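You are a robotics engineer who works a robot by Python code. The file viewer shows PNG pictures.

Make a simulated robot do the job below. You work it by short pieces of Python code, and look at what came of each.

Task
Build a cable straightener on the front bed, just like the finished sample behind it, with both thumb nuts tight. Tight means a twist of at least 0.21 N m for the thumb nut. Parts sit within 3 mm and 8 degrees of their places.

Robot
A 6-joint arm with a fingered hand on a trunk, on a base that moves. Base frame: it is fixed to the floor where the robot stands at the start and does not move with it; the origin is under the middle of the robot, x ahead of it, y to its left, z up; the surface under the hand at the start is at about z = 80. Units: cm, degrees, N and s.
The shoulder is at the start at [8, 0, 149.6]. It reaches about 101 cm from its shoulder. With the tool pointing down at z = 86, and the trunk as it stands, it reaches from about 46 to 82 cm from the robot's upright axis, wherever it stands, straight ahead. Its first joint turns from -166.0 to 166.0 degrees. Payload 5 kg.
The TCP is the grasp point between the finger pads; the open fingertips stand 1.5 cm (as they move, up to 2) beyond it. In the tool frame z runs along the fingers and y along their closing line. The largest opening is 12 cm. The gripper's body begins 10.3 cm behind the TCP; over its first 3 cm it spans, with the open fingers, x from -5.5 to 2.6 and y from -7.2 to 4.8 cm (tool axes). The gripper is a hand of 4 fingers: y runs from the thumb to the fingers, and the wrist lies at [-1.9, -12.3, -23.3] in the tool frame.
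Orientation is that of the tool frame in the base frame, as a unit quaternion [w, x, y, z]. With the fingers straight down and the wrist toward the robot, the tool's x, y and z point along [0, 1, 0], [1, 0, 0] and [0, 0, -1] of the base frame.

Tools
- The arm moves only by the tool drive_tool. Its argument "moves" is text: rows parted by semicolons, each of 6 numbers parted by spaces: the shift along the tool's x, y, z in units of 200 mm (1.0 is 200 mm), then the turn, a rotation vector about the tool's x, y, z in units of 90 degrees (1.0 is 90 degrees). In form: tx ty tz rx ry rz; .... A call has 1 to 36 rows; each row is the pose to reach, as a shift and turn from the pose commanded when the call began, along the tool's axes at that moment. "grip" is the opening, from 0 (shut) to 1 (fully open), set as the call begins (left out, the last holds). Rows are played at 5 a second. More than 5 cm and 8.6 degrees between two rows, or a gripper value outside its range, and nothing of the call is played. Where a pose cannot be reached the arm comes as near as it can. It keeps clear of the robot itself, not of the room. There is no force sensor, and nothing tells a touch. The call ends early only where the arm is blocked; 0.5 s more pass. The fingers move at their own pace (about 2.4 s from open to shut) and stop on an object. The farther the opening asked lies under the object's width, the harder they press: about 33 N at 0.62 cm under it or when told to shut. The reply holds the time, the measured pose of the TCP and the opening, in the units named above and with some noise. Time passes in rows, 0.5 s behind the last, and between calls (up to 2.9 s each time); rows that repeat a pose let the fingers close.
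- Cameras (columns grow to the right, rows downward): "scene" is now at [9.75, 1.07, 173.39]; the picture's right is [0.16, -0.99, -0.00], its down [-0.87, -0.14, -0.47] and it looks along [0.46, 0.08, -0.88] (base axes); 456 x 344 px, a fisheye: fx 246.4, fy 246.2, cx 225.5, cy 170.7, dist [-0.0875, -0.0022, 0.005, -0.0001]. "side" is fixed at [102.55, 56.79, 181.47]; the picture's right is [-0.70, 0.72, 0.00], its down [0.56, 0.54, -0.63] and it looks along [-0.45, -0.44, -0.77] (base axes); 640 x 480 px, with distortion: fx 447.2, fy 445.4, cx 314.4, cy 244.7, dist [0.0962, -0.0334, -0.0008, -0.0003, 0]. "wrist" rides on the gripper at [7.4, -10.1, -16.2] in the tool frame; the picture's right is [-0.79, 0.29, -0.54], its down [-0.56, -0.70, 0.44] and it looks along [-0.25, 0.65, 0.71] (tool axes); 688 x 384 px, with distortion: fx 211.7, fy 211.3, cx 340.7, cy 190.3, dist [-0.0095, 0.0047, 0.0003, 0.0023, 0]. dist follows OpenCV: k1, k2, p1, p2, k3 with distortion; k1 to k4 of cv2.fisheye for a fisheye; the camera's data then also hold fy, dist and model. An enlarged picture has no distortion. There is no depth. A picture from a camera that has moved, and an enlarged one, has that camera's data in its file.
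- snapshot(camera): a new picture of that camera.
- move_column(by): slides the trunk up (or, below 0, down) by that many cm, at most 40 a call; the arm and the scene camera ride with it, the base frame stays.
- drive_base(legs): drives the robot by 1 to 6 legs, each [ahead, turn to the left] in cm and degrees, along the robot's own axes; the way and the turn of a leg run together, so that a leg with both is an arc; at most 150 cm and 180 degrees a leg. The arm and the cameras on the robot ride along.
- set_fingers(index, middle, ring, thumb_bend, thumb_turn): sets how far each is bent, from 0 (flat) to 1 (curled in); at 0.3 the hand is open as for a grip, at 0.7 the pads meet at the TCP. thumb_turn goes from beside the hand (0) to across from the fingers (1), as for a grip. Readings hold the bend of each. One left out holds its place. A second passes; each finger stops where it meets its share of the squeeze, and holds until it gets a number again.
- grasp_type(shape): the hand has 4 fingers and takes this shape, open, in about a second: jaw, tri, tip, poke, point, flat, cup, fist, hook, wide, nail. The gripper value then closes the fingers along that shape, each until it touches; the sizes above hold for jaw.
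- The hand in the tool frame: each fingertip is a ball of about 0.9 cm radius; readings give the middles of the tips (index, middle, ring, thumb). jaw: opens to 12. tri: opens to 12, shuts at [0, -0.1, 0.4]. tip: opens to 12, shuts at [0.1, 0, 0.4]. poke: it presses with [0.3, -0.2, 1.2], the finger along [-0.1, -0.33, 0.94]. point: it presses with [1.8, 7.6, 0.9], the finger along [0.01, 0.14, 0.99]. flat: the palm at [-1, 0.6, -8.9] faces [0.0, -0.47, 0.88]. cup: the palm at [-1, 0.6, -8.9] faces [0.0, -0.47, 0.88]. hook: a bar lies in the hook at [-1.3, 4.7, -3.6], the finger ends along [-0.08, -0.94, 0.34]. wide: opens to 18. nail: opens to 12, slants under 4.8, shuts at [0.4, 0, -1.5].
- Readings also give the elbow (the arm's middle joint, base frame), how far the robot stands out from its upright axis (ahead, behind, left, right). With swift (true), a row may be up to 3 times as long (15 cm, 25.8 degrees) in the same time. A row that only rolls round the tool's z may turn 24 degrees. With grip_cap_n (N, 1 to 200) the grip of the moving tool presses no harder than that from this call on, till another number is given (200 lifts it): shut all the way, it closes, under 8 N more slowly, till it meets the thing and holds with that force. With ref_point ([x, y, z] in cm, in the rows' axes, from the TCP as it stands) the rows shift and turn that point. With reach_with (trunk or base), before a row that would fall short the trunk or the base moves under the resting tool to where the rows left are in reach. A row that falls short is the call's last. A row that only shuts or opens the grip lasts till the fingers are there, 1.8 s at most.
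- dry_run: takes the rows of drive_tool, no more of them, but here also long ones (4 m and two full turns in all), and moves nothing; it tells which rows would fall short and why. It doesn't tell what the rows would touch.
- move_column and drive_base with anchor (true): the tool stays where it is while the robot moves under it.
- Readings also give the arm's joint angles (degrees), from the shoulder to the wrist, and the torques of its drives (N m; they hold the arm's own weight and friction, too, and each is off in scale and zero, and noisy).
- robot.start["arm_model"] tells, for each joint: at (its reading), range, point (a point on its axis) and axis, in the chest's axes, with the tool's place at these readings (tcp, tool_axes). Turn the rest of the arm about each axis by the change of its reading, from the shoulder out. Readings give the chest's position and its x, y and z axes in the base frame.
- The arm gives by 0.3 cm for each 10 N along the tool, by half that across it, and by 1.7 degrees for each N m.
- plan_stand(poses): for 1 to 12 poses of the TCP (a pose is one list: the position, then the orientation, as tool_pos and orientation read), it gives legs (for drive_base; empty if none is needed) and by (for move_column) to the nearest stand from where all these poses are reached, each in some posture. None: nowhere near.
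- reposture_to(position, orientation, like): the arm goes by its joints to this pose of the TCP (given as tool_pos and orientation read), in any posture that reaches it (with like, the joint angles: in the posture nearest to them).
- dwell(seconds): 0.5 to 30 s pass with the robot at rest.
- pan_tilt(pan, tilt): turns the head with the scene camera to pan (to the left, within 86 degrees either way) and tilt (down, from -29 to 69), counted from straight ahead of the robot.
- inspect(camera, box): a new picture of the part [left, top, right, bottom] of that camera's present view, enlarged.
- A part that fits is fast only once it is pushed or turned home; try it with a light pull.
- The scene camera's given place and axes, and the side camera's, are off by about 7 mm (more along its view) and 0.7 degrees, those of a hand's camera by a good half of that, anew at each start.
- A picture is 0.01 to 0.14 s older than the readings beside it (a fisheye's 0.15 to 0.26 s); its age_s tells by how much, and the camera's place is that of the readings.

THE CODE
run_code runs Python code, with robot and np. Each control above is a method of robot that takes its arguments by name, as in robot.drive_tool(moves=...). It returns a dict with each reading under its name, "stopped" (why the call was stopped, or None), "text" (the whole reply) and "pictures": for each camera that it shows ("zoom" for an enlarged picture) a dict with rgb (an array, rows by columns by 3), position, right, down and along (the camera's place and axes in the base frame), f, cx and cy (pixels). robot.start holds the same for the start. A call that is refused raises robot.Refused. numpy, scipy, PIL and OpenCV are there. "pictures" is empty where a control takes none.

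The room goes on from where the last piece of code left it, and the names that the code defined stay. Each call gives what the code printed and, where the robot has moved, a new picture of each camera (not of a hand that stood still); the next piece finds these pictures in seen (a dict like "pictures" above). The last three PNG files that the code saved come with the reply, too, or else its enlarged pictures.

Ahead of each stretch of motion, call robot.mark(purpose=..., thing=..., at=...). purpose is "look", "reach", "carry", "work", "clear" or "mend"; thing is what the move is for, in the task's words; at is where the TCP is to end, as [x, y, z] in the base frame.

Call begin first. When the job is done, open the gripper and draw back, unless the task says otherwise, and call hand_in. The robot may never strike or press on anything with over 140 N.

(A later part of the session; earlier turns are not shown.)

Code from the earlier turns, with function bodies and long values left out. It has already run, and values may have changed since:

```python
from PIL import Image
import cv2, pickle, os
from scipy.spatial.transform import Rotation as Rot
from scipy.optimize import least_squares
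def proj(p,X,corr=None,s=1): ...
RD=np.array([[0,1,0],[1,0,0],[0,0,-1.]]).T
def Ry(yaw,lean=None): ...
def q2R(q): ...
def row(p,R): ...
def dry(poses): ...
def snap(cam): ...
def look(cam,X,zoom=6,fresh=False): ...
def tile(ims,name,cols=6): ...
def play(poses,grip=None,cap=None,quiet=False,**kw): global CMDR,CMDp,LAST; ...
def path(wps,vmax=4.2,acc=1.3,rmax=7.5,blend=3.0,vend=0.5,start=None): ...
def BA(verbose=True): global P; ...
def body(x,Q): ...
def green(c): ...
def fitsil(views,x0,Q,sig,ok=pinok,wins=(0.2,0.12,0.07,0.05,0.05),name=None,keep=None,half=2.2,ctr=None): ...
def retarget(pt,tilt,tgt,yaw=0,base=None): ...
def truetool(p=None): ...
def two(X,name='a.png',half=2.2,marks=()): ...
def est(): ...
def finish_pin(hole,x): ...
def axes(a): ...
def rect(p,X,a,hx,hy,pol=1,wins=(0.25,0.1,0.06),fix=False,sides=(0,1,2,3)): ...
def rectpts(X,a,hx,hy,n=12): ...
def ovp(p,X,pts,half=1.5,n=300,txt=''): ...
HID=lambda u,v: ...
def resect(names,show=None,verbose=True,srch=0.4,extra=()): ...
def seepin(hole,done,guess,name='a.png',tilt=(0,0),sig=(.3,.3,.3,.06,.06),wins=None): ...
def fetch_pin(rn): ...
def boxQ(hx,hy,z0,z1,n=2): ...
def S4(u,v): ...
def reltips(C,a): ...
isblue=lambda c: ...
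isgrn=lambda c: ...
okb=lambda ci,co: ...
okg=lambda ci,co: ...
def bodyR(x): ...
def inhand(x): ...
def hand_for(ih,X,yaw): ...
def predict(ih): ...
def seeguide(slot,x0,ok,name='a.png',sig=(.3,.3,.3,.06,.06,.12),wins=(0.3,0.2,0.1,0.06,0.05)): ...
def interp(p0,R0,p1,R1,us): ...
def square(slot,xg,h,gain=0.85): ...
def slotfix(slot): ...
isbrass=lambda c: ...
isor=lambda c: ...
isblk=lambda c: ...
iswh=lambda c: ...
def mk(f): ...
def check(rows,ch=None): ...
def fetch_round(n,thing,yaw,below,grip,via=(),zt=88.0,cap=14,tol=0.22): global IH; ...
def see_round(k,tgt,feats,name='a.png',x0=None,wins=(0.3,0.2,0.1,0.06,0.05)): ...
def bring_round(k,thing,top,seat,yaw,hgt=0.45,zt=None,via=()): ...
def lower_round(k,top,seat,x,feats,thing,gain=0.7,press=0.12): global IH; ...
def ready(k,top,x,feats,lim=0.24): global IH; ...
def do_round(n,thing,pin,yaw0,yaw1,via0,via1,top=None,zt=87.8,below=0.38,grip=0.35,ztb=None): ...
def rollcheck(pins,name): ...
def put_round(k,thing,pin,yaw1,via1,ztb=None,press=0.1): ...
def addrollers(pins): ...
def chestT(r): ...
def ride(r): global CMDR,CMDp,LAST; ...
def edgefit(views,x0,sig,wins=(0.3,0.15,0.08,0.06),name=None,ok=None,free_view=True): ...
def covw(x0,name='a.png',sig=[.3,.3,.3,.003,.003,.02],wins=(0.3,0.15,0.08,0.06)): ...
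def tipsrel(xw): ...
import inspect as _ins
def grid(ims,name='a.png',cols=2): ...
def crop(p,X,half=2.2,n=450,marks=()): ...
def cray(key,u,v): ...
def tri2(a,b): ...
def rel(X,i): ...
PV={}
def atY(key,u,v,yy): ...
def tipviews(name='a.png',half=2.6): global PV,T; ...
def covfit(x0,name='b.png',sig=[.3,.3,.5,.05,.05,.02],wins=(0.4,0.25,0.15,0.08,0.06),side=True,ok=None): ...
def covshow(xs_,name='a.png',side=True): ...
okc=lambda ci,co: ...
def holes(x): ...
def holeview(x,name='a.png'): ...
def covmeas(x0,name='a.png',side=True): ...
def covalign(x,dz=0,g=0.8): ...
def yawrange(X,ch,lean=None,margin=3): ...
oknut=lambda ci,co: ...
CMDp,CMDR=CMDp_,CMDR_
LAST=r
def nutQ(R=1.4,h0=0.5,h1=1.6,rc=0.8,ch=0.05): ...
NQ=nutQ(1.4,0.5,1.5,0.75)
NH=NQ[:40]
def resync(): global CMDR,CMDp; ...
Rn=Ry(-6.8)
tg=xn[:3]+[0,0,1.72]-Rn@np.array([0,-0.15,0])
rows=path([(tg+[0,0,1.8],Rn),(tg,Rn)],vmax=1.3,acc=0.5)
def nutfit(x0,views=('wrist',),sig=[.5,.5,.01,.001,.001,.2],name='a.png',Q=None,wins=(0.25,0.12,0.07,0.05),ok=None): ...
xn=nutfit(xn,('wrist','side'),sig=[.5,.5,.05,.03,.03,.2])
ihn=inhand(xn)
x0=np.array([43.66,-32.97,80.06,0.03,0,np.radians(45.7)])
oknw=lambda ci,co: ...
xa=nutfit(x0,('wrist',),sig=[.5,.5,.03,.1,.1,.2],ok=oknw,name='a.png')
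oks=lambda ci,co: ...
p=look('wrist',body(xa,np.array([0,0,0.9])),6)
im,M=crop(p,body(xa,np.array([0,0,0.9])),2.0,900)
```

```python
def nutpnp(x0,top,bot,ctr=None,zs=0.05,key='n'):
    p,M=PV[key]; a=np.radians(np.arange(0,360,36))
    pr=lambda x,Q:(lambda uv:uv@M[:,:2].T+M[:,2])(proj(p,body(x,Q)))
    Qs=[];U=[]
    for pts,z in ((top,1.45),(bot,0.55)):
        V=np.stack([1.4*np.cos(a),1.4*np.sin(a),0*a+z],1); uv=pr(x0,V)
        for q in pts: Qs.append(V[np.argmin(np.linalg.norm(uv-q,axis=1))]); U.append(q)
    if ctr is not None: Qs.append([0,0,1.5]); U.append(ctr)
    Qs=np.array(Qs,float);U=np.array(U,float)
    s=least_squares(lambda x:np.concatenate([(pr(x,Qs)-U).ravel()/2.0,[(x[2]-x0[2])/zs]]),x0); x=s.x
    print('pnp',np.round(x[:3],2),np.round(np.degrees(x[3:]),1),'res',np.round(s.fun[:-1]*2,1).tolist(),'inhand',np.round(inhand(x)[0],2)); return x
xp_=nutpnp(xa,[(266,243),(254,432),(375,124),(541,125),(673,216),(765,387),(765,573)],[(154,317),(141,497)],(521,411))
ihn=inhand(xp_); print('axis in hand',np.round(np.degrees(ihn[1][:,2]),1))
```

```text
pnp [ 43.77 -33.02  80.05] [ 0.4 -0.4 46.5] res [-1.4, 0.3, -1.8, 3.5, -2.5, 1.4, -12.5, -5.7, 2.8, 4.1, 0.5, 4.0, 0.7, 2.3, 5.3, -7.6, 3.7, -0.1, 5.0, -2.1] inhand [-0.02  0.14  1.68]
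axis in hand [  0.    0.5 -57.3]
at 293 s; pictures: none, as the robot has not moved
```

```python
xp_=nutpnp(xa,[(266,243),(254,432),(673,216),(765,387),(765,573)],[(154,317),(141,497)],(521,411))
ihn=inhand(xp_); print('axis in hand',np.round(np.degrees(ihn[1][:,2]),1))
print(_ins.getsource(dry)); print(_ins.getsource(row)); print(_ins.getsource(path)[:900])
S=P['studR']
for yw in (150,140,126,100,0,-100,-126,-138):
    print(yw, robot.dry_run(moves='; '.join(row(p,R) for p,R in [(CMDp+[0,0,7],CMDR),(S+[0,0,3],Ry(0))]+[(S+[0,0,2.0],Ry(yw*w)) for w in (0.25,0.5,0.75,1)]))['text'][:300])
```

```text
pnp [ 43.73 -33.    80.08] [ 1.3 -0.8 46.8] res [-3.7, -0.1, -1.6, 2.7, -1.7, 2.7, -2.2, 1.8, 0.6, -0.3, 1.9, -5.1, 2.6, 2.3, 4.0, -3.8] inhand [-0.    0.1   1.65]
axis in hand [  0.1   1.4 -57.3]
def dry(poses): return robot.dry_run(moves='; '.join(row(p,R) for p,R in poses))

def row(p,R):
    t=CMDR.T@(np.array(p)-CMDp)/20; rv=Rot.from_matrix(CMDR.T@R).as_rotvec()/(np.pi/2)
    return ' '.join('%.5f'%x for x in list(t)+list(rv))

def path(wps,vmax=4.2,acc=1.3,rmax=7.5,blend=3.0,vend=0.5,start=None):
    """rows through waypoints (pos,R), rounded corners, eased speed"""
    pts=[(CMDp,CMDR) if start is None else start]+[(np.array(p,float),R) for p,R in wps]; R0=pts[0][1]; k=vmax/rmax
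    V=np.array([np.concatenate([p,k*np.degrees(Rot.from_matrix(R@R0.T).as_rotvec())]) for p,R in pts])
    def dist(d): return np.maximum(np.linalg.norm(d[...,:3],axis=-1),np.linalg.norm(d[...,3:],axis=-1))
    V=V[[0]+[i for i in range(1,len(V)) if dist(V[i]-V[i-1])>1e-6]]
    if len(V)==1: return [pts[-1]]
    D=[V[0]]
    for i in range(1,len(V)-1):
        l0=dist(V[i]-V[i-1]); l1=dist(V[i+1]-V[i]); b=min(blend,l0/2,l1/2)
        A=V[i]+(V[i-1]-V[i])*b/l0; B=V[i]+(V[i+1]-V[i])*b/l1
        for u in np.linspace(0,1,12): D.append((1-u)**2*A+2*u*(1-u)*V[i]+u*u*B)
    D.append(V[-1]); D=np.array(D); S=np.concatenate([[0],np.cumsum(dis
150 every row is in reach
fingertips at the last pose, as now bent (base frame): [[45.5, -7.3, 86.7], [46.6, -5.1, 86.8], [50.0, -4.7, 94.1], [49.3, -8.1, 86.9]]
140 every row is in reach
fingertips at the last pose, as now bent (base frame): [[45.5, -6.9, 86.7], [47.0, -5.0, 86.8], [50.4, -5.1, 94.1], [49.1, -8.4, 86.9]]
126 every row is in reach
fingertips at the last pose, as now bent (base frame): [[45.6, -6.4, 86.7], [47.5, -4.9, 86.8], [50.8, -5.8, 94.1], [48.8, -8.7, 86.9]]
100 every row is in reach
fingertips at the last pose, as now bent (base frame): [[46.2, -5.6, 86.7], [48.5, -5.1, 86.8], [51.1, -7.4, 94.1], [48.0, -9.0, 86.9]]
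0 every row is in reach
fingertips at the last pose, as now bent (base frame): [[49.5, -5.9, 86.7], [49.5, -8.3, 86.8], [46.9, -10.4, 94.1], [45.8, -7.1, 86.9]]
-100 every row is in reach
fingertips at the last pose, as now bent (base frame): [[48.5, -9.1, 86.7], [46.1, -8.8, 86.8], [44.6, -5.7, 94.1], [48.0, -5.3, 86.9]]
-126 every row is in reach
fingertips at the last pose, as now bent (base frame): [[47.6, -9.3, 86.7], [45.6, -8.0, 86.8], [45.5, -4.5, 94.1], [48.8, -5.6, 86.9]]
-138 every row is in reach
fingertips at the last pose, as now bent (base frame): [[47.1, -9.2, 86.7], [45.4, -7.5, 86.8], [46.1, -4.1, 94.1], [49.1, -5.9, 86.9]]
at 293 s; pictures: scene, wrist, side
```

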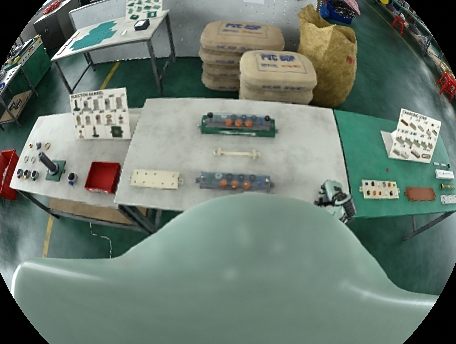

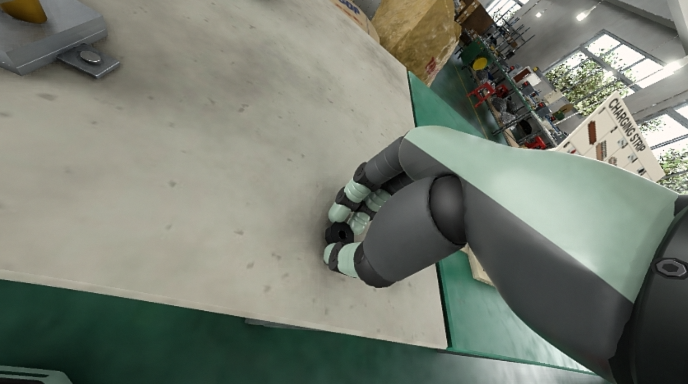

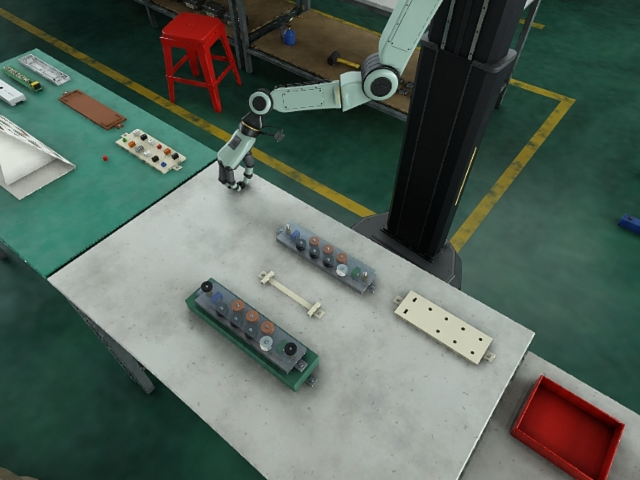

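```python
S=P['studR']; Y0=126.0
Rt=Ry(Y0); ihp=np.array([0.02,0.08,1.66]); tg=S+[0,0,1.0]-Rt@ihp
robot.mark(purpose='carry',thing='thumb nut',at=(tg-[0,0,1.1]).round(2).tolist())
p0=CMDp.copy()
wps=[(p0+[0,0,3.0],Ry(0)),(np.array([45.0,-22,89.3]),Ry(45)),(np.array([47.2,-10,89.2]),Ry(105)),(tg,Rt)]
rows=path(wps,vmax=3.5,acc=1.0,rmax=8.0); print(len(rows),check(rows)); d_=dry(rows); print(d_['text'][:200])
play(rows+[rows[-1]])
print(LAST['fingertips'],LAST['chest position'],LAST['joint angles'])
ob=resect(['studL','bearR','bearL','restL','restR','rearR','pearL','pearR'],show='c.png')
xq=predict(ihn); print(np.round(xq[:3]-S,2),np.round(np.degrees(xq[3:]),1))
two(S+[0,0,0.8],'a.png',2.8,marks=[body(xq,NQ),S[None]])
```

```text
20 (np.float64(0.0), array([  15.,   13.,   47.,   24., -110., -139.]), array([ 47.,  35.,  77.,  37., -59., -51.]))
every row is in reach
fingertips at the last pose, as now bent (base frame): [[45.7, -6.4, 87.4], [47.6, -4.9, 87.5], [50.9, -5.9, 94.8], [48.8, -8.7, 87.6]]
t 297.4 pos [47.72, -7.12, 87.95] err [-0.    0.01 -0.01] rot [-0.32  0.26 -0.36] open 1.73 tips [1.16, 1.72, 0.61] [-0.03, -1.78, 0.34] tq [1.02, 22.61, -1.22, 7.69, 0.8, -1.0, 0.21]
[[1.16, 1.72, 0.61], [-1.04, 1.78, 0.46], [-3.25, -0.51, -7.77], [-0.03, -1.78, 0.34]] [-8.6, -0.11, 151.56] [16.0, 34.9, 0.0, 46.0, 23.3, -109.8, -138.7]
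resect ['bearR', 'restR'] [ 0.01  -0.057 -0.066 -0.001  0.009 -0.003] rms 0.38
[-0.03 -0.08  0.91] [  2.1   1.1 179.7]
at 297 s; pictures: scene, wrist, side, c.png, a.png
```

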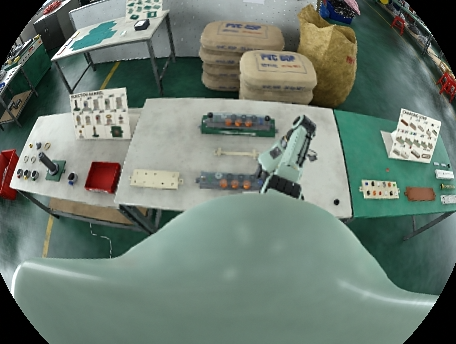

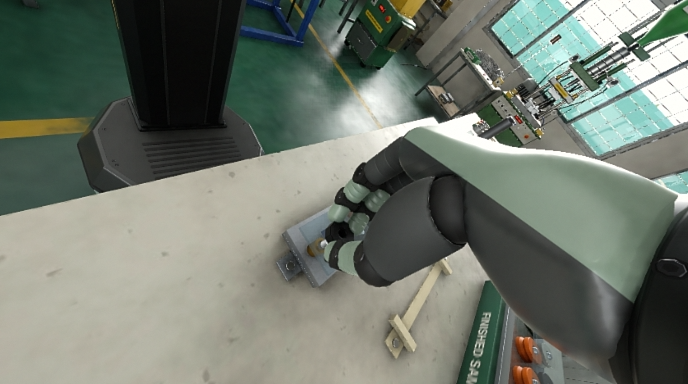

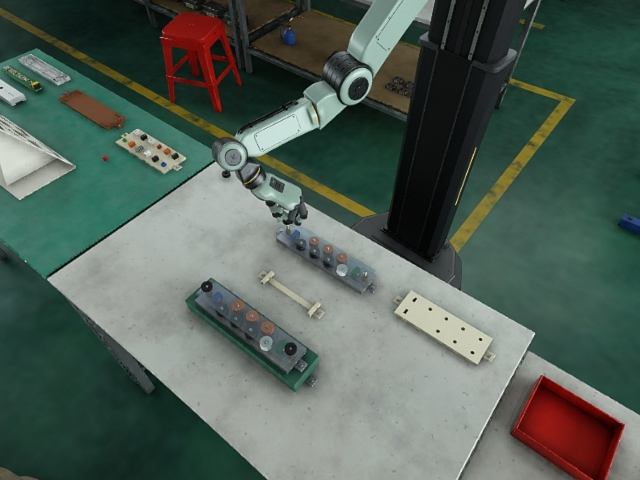

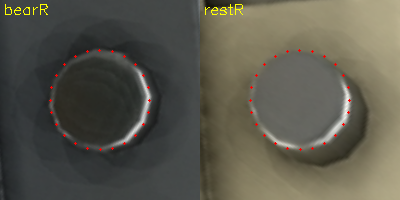

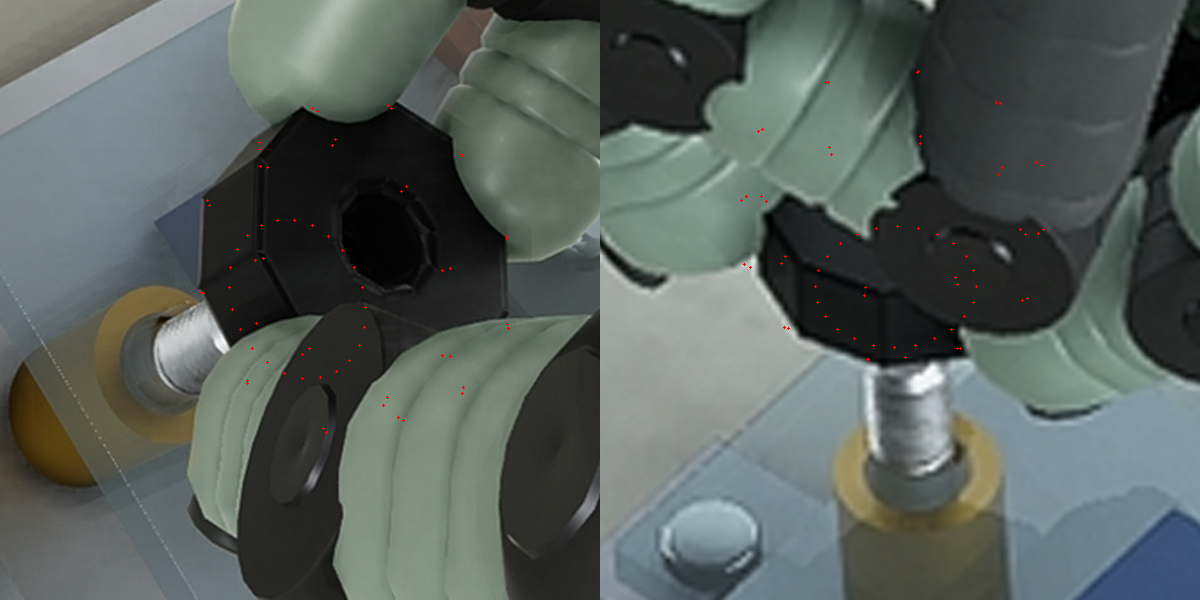

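```python
def npred(ih):
    t_,R_=truetool(); Rb=R_@ih[1]; ax=Rb[:,2]; yw=np.arctan2(Rb[1,0],Rb[0,0]); yw=(yw+np.pi/10)%(np.pi/5)-np.pi/10
    return np.array([*(t_+R_@ih[0]),ax[0],ax[1],yw])
def nutshow(x,S,name='a.png',half=2.6,n=660,gam=0.6):
    a=np.radians(np.arange(0,360,15)); C=np.stack([np.cos(a),np.sin(a),0*a],1); b=np.radians(np.arange(0,360,36)); D=np.stack([np.cos(b),np.sin(b),0*b],1)
    ims=[]
    for cam in ('wrist','side'):
        Xc=(body(x,np.array([0,0,0.9]))*2+S-[0,0,0.8])/3; p=look(cam,Xc,6); im,M=crop(p,Xc,half,n); im=(255*(im/255.)**gam).astype(np.uint8); PV['n' if cam=='wrist' else 'ns']=(p,M)
        for Xs,col in ((body(x,D*1.4+[0,0,1.45]),(255,0,0)),(body(x,D*1.4+[0,0,.55]),(255,160,0)),(body(x,C*0.5+[0,0,1.5]),(255,0,0)),(S+C*0.4-[0,0,1.2],(0,0,255)),(S+C*0.8-[0,0,1.65],(0,0,255))):
            for uv in proj(p,Xs): cv2.circle(im,tuple(np.round(M@[*uv,1]).astype(int).tolist()),2 if len(Xs)==10 else 1,col,-1)
        ims.append(im)
    tile(ims,name)
xq=npred(ihn); print(np.round(xq[:3]-S,2),np.round(np.degrees(xq[3:]),1))
nutshow(xq,S)
```

```text
[-0.03 -0.08  0.91] [-0.7  1.3 -0.2]
at 297 s; pictures: a.png
```

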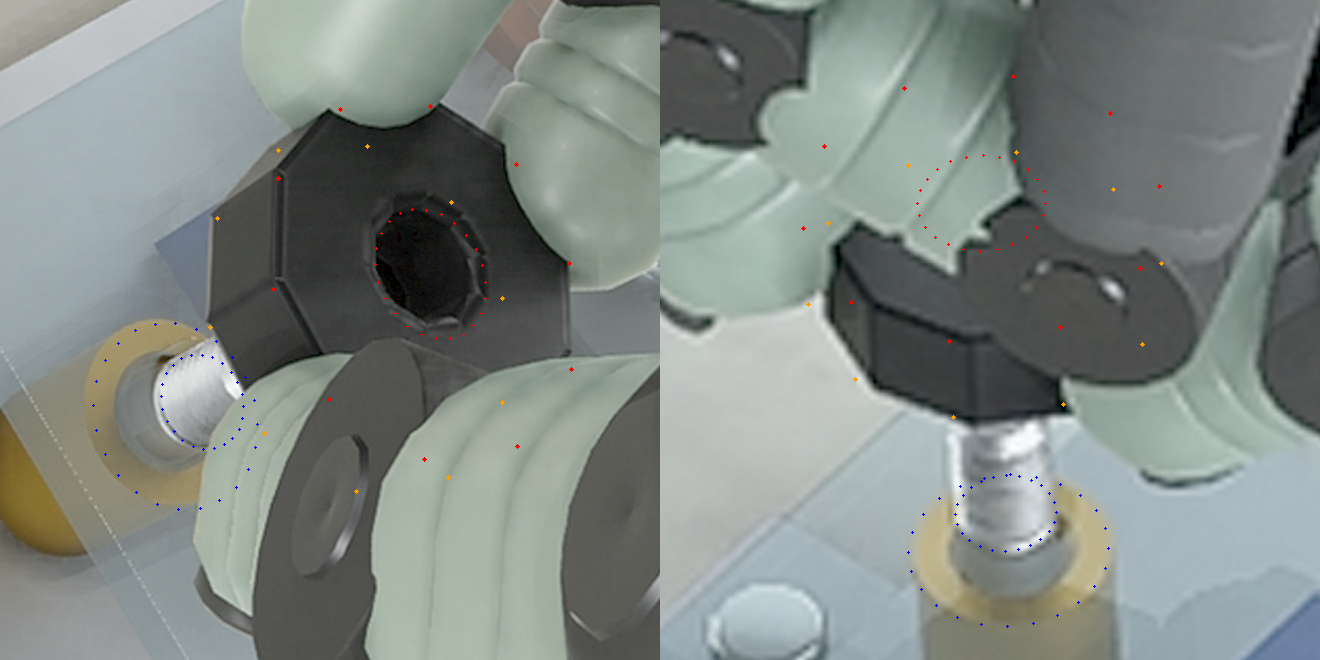

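```python
def nutpnp2(x0,picks,zs=0.15,cs=0.04):
    a=np.radians(np.arange(0,360,36)); D=[]
    def pr(key,x,Q): p,M=PV[key]; return proj(p,body(x,Q))@M[:,:2].T+M[:,2]
    for key,(top,bot,ctr) in picks.items():
        Qs=[];U=[]
        for pts,z in ((top,1.45),(bot,0.55)):
            V=np.stack([1.4*np.cos(a),1.4*np.sin(a),0*a+z],1); uv=pr(key,x0,V)
            for q in pts: Qs.append(V[np.argmin(np.linalg.norm(uv-q,axis=1))]); U.append(q)
        if ctr is not None: Qs.append([0,0,1.5]); U.append(ctr)
        D.append((key,np.array(Qs,float),np.array(U,float)))
    def res(v):
        x=v[:6]; r=[[(x[2]-x0[2])/zs],v[6:]/(cs*127)]
        for key,Qs,U in D: r.append(((pr(key,x,Qs)+(v[6:] if key=='ns' else 0)-U)/2.5).ravel())
        return np.concatenate(r)
    s=least_squares(res,np.concatenate([x0,[0,0]]),loss='soft_l1'); x=s.x[:6]; sd=np.sqrt(np.diag(np.linalg.inv(s.jac.T@s.jac)))
    ih=inhand(x); print('pnp',np.round(x[:3]-S,2),np.round(np.degrees(x[3:]),1),'sd',np.round(sd[:3],2),np.round(np.degrees(sd[3:5]),1),'off',np.round(s.x[6:],1),'res',np.round(s.fun[3:]*2.5).tolist(),'inhand',np.round(ih[0],2),np.round(np.degrees(ih[1][:2,2]),1)); return x
xq=nutpnp2(xq,{'n':([(276,169),(273,280),(569,262)],[(213,210),(209,320)],(429,263)),'ns':([(213,305),(313,337)],[(212,390),(313,421),(410,411),(166,312)],None)})
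nutshow(xq,S)
```

```text
pnp [-0.06  0.01  0.84] [-2.3  1.1 -0.3] sd [0.02 0.04 0.04] [0.8 0.8] off [ 5.8 -0.6] res [-1.0, 1.0, -2.0, -1.0, -1.0, -9.0, 3.0, 2.0, 1.0, -0.0, 0.0, 0.0, -1.0, 1.0, -3.0, 7.0, 2.0, -6.0, -2.0, 1.0, 11.0, -0.0, 0.0, -2.0] inhand [-0.03  0.2   1.73] [1.5 2.1]
at 297 s; pictures: a.png
```

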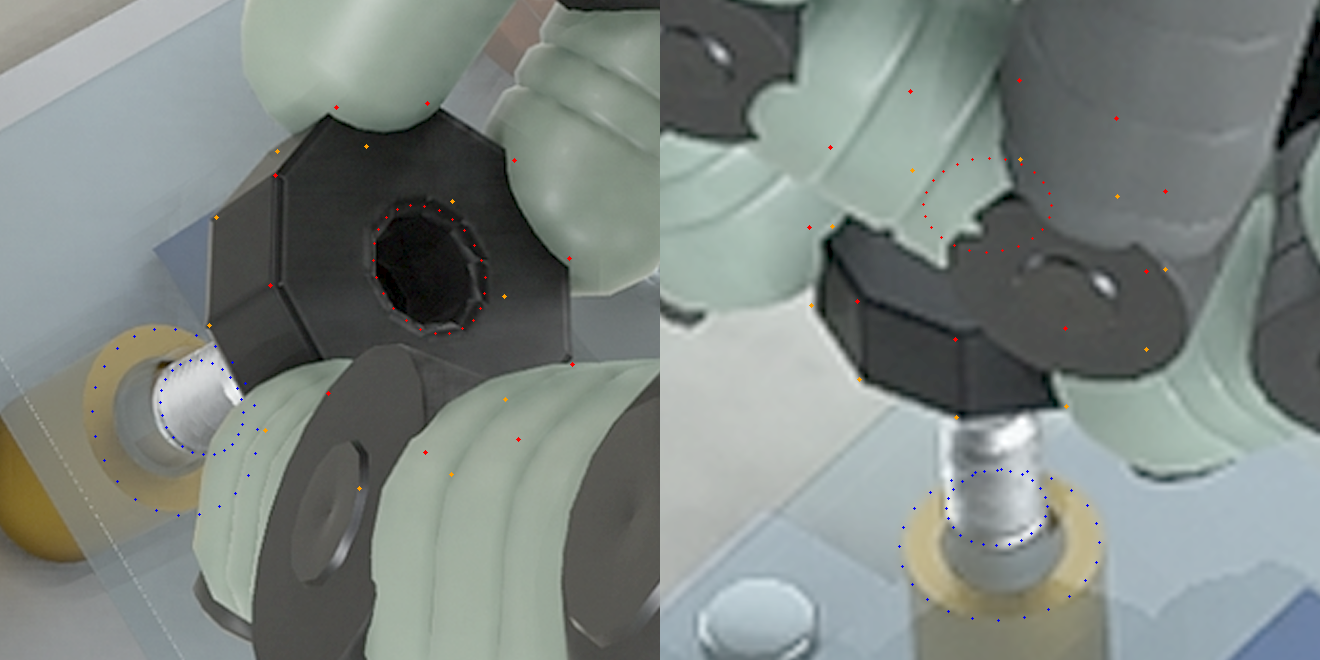

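```python
ihn=inhand(xq)
t_,R_=truetool(); off=t_-CMDp; print(off)
tg,Rg=retarget(xq[:3]-off,xq[3:5]*0.85,S-off+[0,0,-0.12])
p0=CMDp.copy(); d=tg-p0; print(d)
rows=[(p0+[d[0],d[1],0]+np.array([0,0,d[2]*w]),Rg) for w in (0.2,0.5,0.75,0.92,1.0,1.0)]
play(rows)
print(LAST['fingertips'])
ob=resect(['bearR','restR'])
xq=npred(ihn); print(np.round(xq[:3]-S,2),np.round(np.degrees(xq[3:]),1))
nutshow(xq,S)
for m in ['0.002 0 0.001 0 0 0.2; 1 1 1 0 0 0','0.002 0 0.001 0.01 0 0.2; 1 1 1 0 0 0']:
    try: robot.drive_tool(moves=m)
    except robot.Refused as e: print(e)
```

```text
[-0.02923742 -0.10960868 -0.09640724]
[ 0.11790509 -0.03892884 -0.96235089]
t 299.0 pos [47.86, -7.28, 86.94] err [ 0.02 -0.12 -0.06] rot [-0.06  0.25 -0.36] open 1.73 tips [1.16, 1.72, 0.61] [0.04, -1.82, 0.33] tq [1.44, 23.7, -0.85, 7.67, 0.91, -1.15, 0.16]
[[1.16, 1.72, 0.61], [-1.04, 1.78, 0.46], [-3.25, -0.51, -7.77], [0.04, -1.82, 0.33]]
resect ['bearR', 'restR'] [-0.066  0.065 -0.01  -0.001 -0.019 -0.019] rms 0.61
[ 0.12 -0.1  -0.02] [-0.4  0.1 -0.3]
row 2 steps farther than a row can; nothing moved
row 2 steps farther than a row can; nothing moved
at 299 s; pictures: scene, wrist, side, a.png
```

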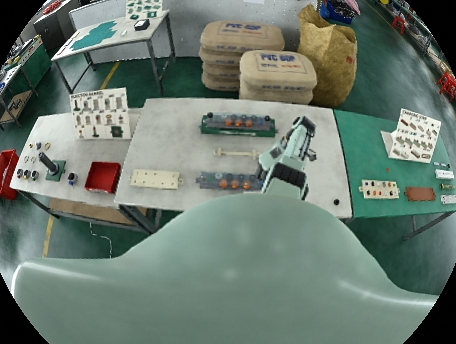

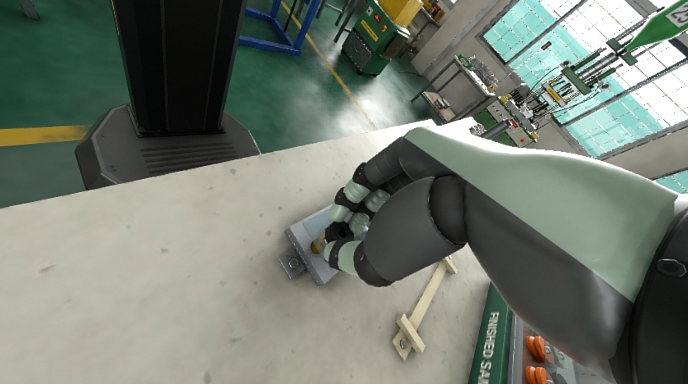

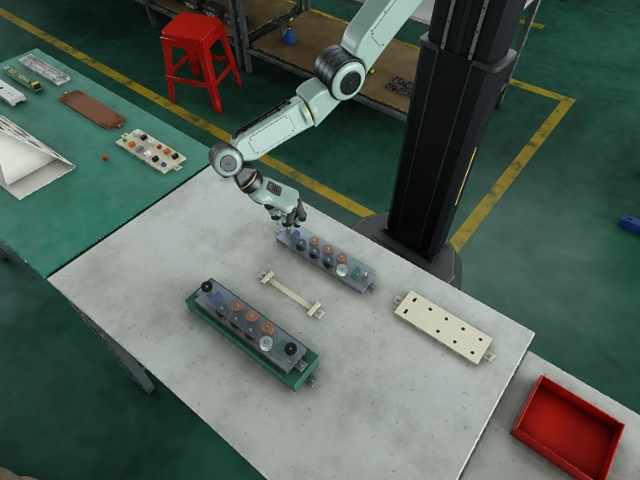

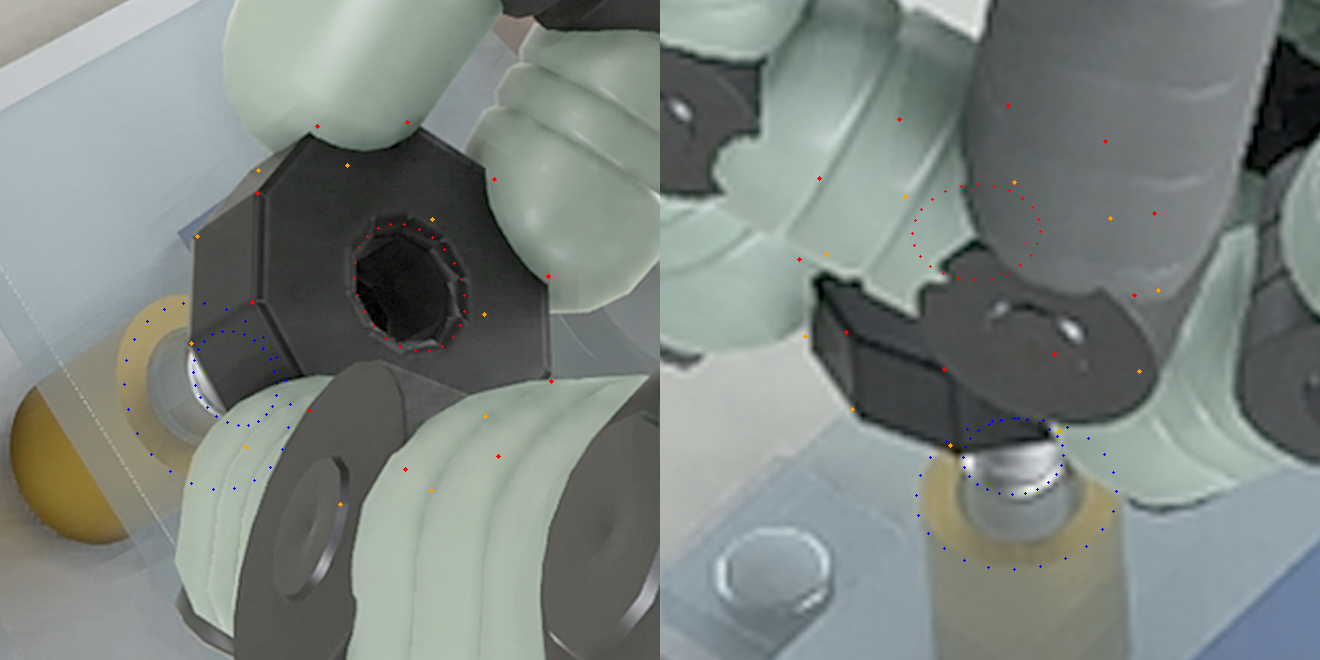

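```python
p0=CMDp.copy(); sh=np.array([-0.10,0.085,0])
play([(p0+sh,CMDR),(p0+sh-[0,0,0.06],CMDR),(p0+sh-[0,0,0.2],CMDR),(p0+sh-[0,0,0.25],CMDR)])
print(LAST['fingertips'])
ob=resect(['bearR','restR'])
xq=npred(ihn); print(np.round(xq[:3]-S,2),np.round(np.degrees(xq[3:]),1))
nutshow(xq,S)
```

```text
t 299.9 pos [47.85, -7.07, 86.71] err [ 0.11  0.01 -0.04] rot [-0.06  0.25 -0.36] open 1.76 tips [1.16, 1.72, 0.61] [0.16, -1.88, 0.31] tq [1.0, 23.34, -1.23, 8.32, 0.86, -0.77, 0.04]
[[1.16, 1.72, 0.61], [-1.18, 1.61, 0.37], [-3.25, -0.51, -7.77], [0.16, -1.88, 0.31]]
resect ['bearR', 'restR'] [-0.044 -0.011 -0.051  0.001 -0.007 -0.014] rms 0.4
[ 0.11  0.06 -0.24] [-0.3  0.1 -0.2]
at 300 s; pictures: scene, wrist, side, a.png
```

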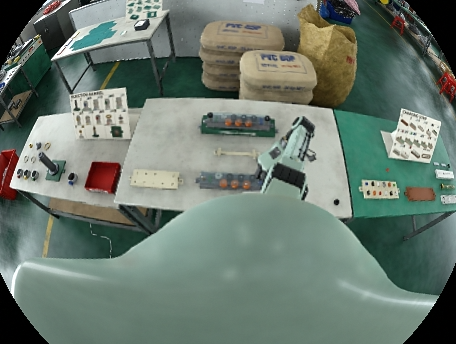

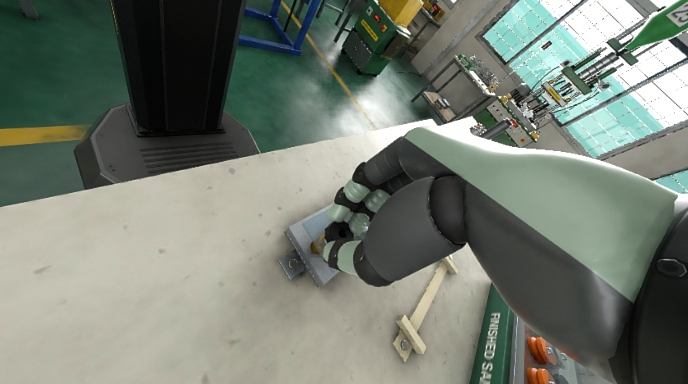

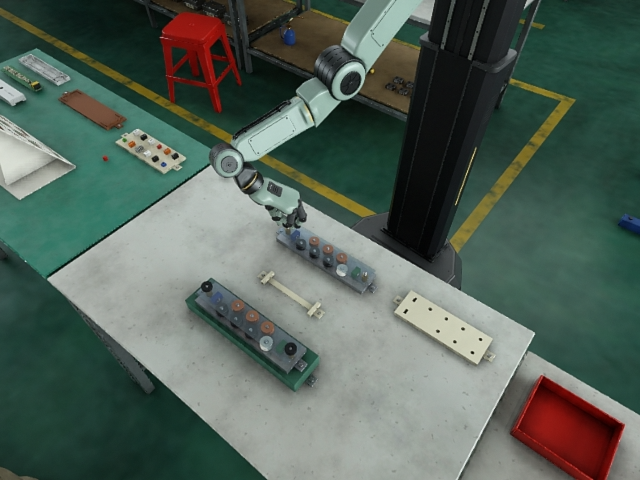

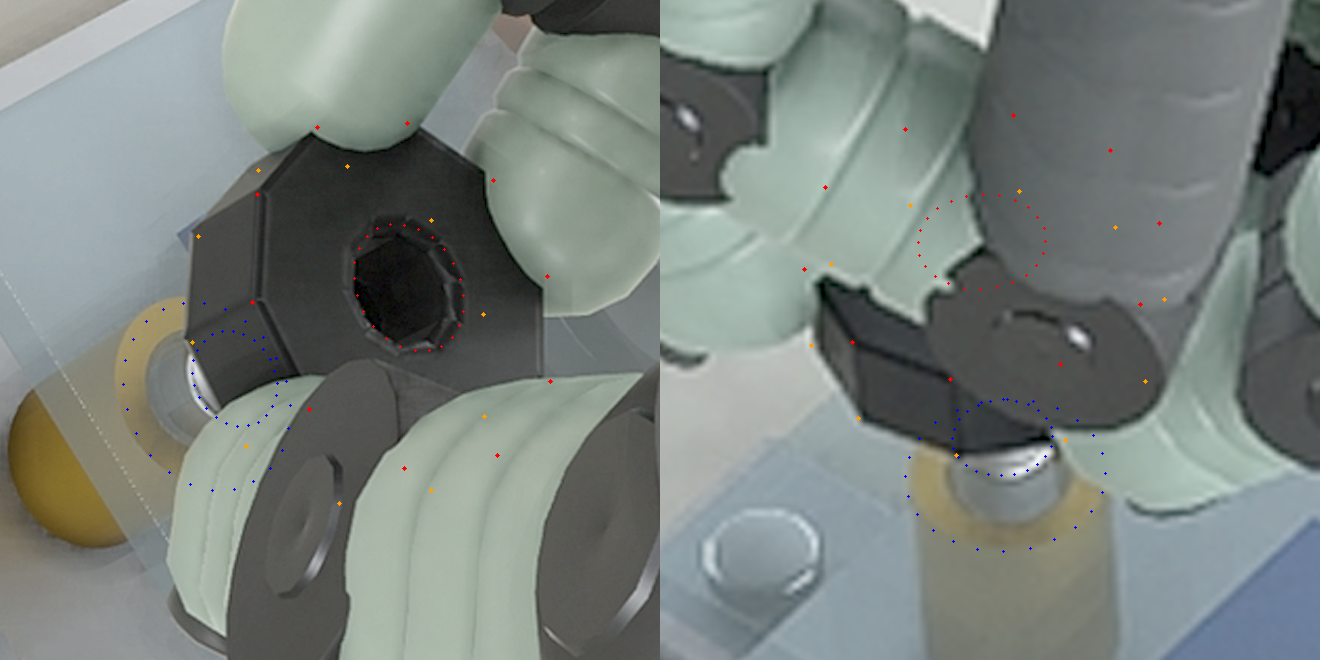

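```python
xq2=nutpnp2(xq,{'n':([(259,189),(257,297),(542,283)],[(191,233),(186,338)],(405,284)),'ns':([(196,343),(290,378)],[(202,419),(295,455),(157,335)],None)})
nutshow(xq2,S,half=2.2,n=690)
```

```text
pnp [ 0.08 -0.01 -0.26] [ 0.6  2.3 -1.3] sd [0.02 0.04 0.04] [0.9 1. ] off [ 5.3 -1.2] res [-1.0, 0.0, -5.0, -0.0, -2.0, -1.0, 4.0, -1.0, 2.0, -1.0, 1.0, 3.0, -1.0, -1.0, 2.0, 4.0, -2.0, -4.0, 1.0, -0.0, -3.0, 3.0] inhand [0.03 0.16 1.75] [-0.5  3.4]
at 300 s; pictures: a.png
```

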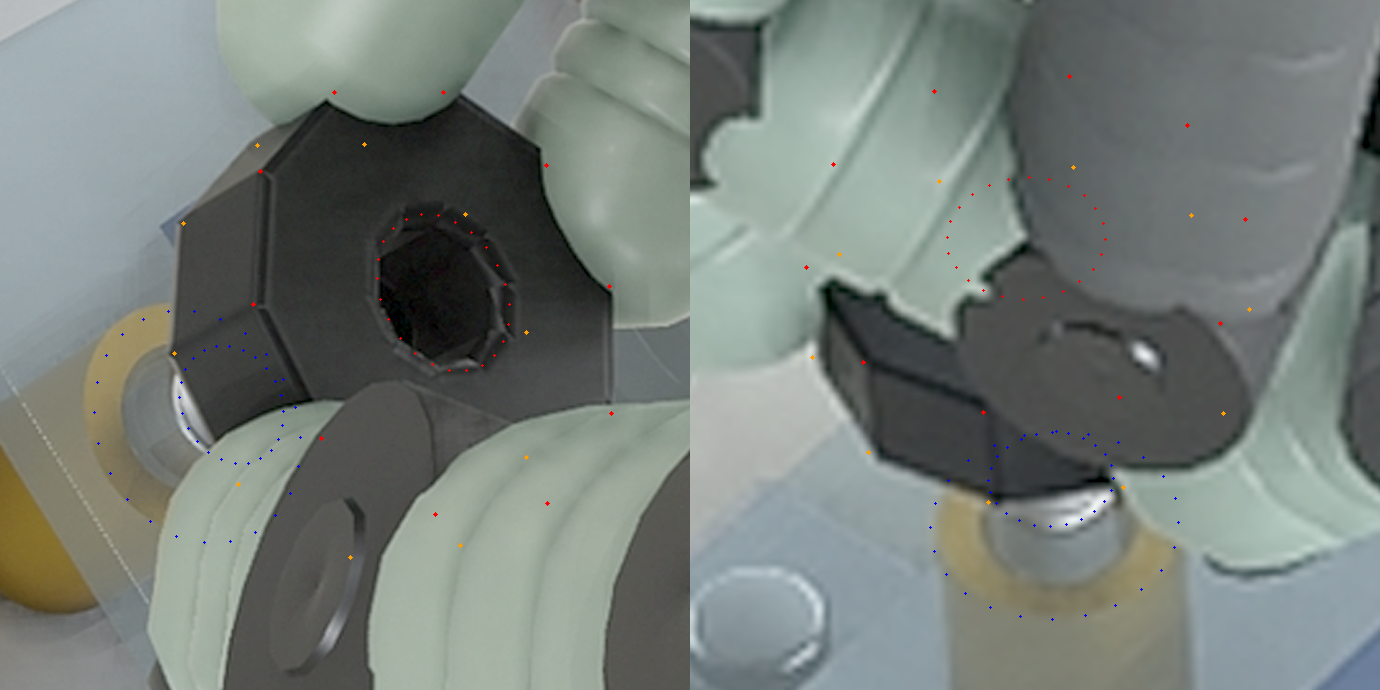

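```python
def angles(total,vmax,acc):
    L=abs(total); s=np.linspace(0,L,400); v=np.minimum(vmax,np.minimum(np.sqrt((acc/2)**2+2*acc*s),np.sqrt((acc/2)**2+2*acc*(L-s))))
    T=np.concatenate([[0],np.cumsum(np.diff(s)/((v[1:]+v[:-1])/2))]); n=max(1,int(np.ceil(T[-1])))
    return np.sign(total)*np.interp(np.linspace(0,T[-1],n+1)[1:],T,s)
def turnrows(total,A,dz=0,sh=(0,0,0),vmax=15,acc=5,base=None):
    p0,R0=base or (CMDp,CMDR); out=[]
    for i,a in enumerate(angles(total,vmax,acc)):
        Rz=Rot.from_euler('z',a,degrees=True).as_matrix(); w=min(1,(i+1)/3)
        out.append((A+Rz@(p0-A)+np.array(sh)*w+[0,0,dz*a/total],Rz@R0))
    return out
def yawof(R): return np.degrees(np.arctan2(R[1,1],R[0,1]))
robot.mark(purpose='work',thing='thumb nut',at=[47.66,-7.07,85.9])
A=CMDp+CMDR@ihn[0]
rows=turnrows(-126,A,dz=-0.05,sh=(-0.08,-0.05,-0.18),vmax=12,acc=3); print(len(rows),check(rows))
play(rows)
print(LAST['fingertips'],yawof(CMDR))
ob=resect(['studL','bearL','bearR','restL','restR','rearR'])
xq=npred(ihn); print(np.round(xq[:3]-S,2),np.round(np.degrees(xq[3:]),1))
nutshow(xq,S)
```

```text
14 (np.float64(0.0), array([  15.,   -3.,   38.,   12., -106., -138.]), array([ 24.,  37.,  97.,  39., -57., -18.]))
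t 303.3 pos [47.45, -7.07, 86.58] err [ 0.19 -0.15  0.06] rot [ 0.18 -0.14 -0.65] open 1.76 tips [1.16, 1.72, 0.61] [0.16, -1.88, 0.31] tq [-0.68, 9.19, -1.44, 10.47, 1.13, 0.99, 0.33]
[[1.16, 1.72, 0.61], [-1.18, 1.61, 0.37], [-3.25, -0.51, -7.77], [0.16, -1.88, 0.31]] -0.017213180870671956
resect ['restL', 'restR'] [ 0.014 -0.015 -0.027  0.024  0.022 -0.102] rms 1.36
[-0.08  0.08 -0.36] [ 0.1  0.3 17.3]
at 303 s; pictures: scene, wrist, side, a.png
```

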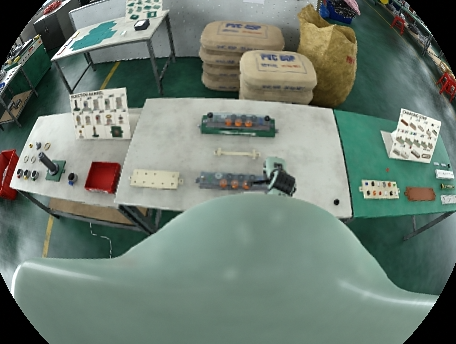

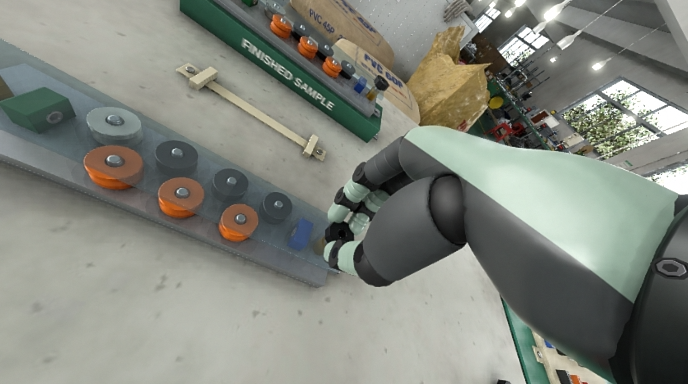

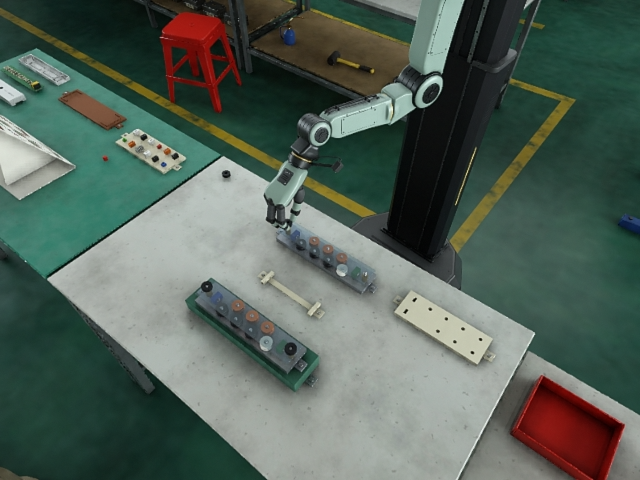

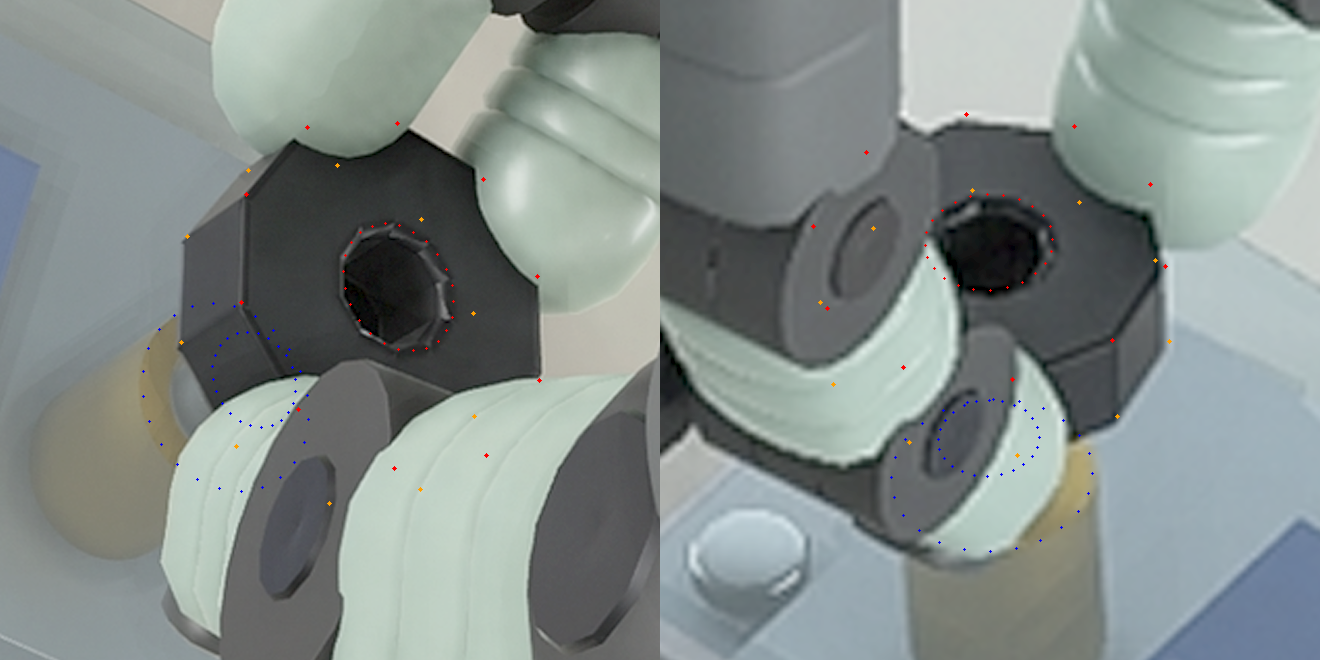

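```python
xq2=nutpnp2(xq,{'n':([(245,199),(243,308),(540,283)],[(182,243),(179,348)],(396,287)),'ns':([(457,342),(500,262),(306,122)],[(460,418),(508,338)],(333,245))})
NL=[(0,-0.26),(126,xq2[2]-S[2])]
A=CMDp+CMDR@ihn[0]
rows=turnrows(-126,A,dz=-0.15,vmax=14,acc=4); print(len(rows),check(rows))
play(rows)
print(LAST['fingertips'],yawof(CMDR))
ob=resect(['studL','bearL','bearR','restL','restR','rearR','pearR'])
xq=npred(inhand(xq2)) if False else npred(ihn); print(np.round(xq[:3]-S,2),np.round(np.degrees(xq[3:]),1))
nutshow(xq,S)
```

```text
pnp [-0.13  0.09 -0.4 ] [ 0.9 -0.5 17.8] sd [0.03 0.02 0.04] [1.  0.8] off [-0.2  1.9] res [0.0, 0.0, -1.0, -0.0, -8.0, -2.0, 2.0, -1.0, 1.0, 0.0, 1.0, 4.0, -3.0, -1.0, 5.0, 3.0, -1.0, -4.0, 1.0, -2.0, 4.0, 3.0, -4.0, -0.0] inhand [-0.03  0.15  1.77] [0.8 3. ]
12 (np.float64(0.0), array([  -8.,   -4.,   59.,  -39., -109.,  -11.]), array([ 13.,  25.,  98.,   8., -55., 128.]))
t 306.0 pos [47.68, -6.8, 86.29] err [ 0.01 -0.08 -0.08] rot [-0.18  0.01 -0.36] open 1.77 tips [1.16, 1.72, 0.61] [0.13, -1.79, 0.28] tq [0.6, 22.04, -0.7, 8.81, -1.05, -0.45, 0.09]
[[1.16, 1.72, 0.61], [-1.16, 1.78, 0.33], [-3.25, -0.51, -7.77], [0.13, -1.79, 0.28]] -126.01721318087068
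resect ['bearR', 'restR'] [-0.06   0.183 -0.12  -0.001 -0.039 -0.037] rms 1.22
[-0.    0.05 -0.79] [ 0.4 -0.2 -0.3]
at 306 s; pictures: scene, wrist, side, a.png
```

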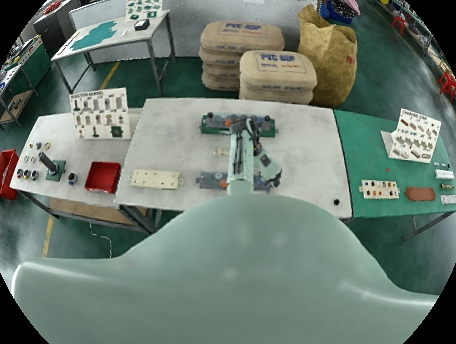

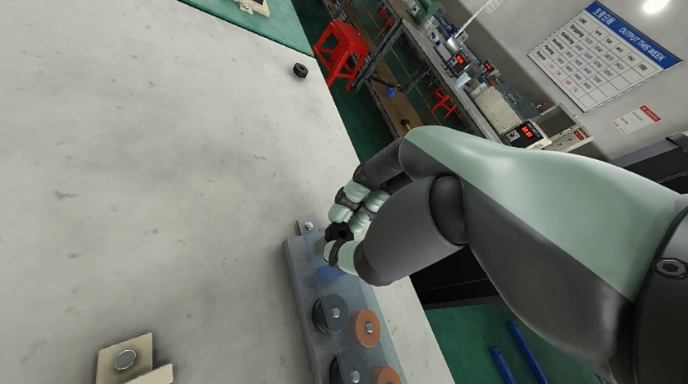

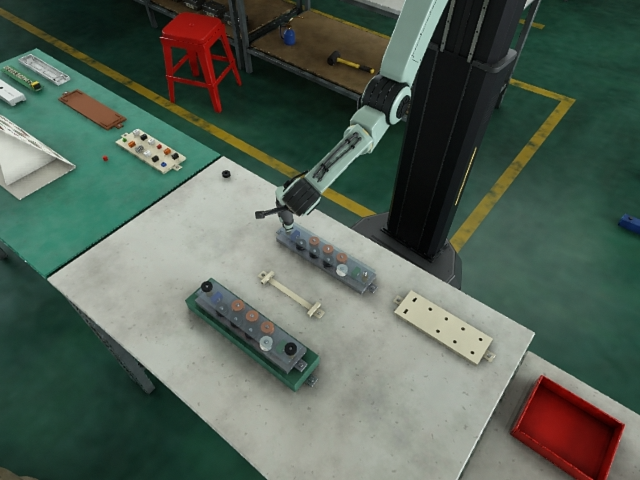

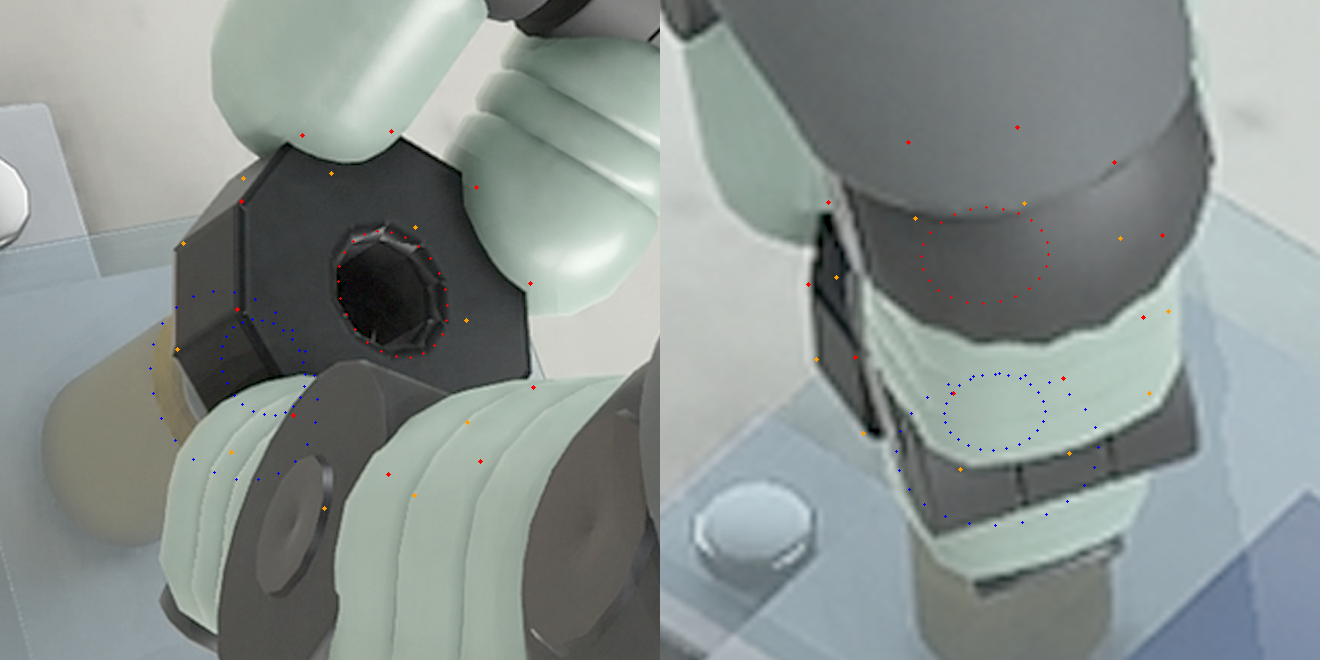

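```python
ihn=(np.array([-0.02,0.16,1.75]),ihn[1])
A=CMDp+CMDR@ihn[0]; AX=A.copy(); print(A-S)
rows=[(CMDp,CMDR)]+turnrows(252,A,vmax=22,acc=7); print(len(rows),check(rows))
play(rows,grip=4.4/12)
print(LAST['fingertips'],yawof(CMDR))
ob=resect(['bearR','restR'])
xq=np.array([*(S-[0,0,0.78]),0,0,0.0])
nutshow(xq,S)
```

```text
[-0.11331189  0.17352032 -0.67622603]
15 (np.float64(0.0), array([  -8.,   -4.,   36.,  -39., -109., -141.]), array([ 24.,  39.,  98.,  39., -56., 128.]))
t 311.4 pos [47.61, -7.03, 86.31] err [-0.08  0.04 -0.06] rot [-0.06  0.25 -0.21] open 4.49 tips [1.14, 3.13, 0.47] [0.04, -3.18, 0.3] tq [0.58, 24.28, -0.45, 6.78, 0.78, -1.11, 0.16]
[[1.14, 3.13, 0.47], [-1.11, 3.09, 0.53], [-3.31, -0.91, -6.57], [0.04, -3.18, 0.3]] 125.98278681912932
resect ['bearR', 'restR'] [-0.086  0.001 -0.066  0.005 -0.017 -0.031] rms 0.92
at 311 s; pictures: scene, wrist, side, a.png
```

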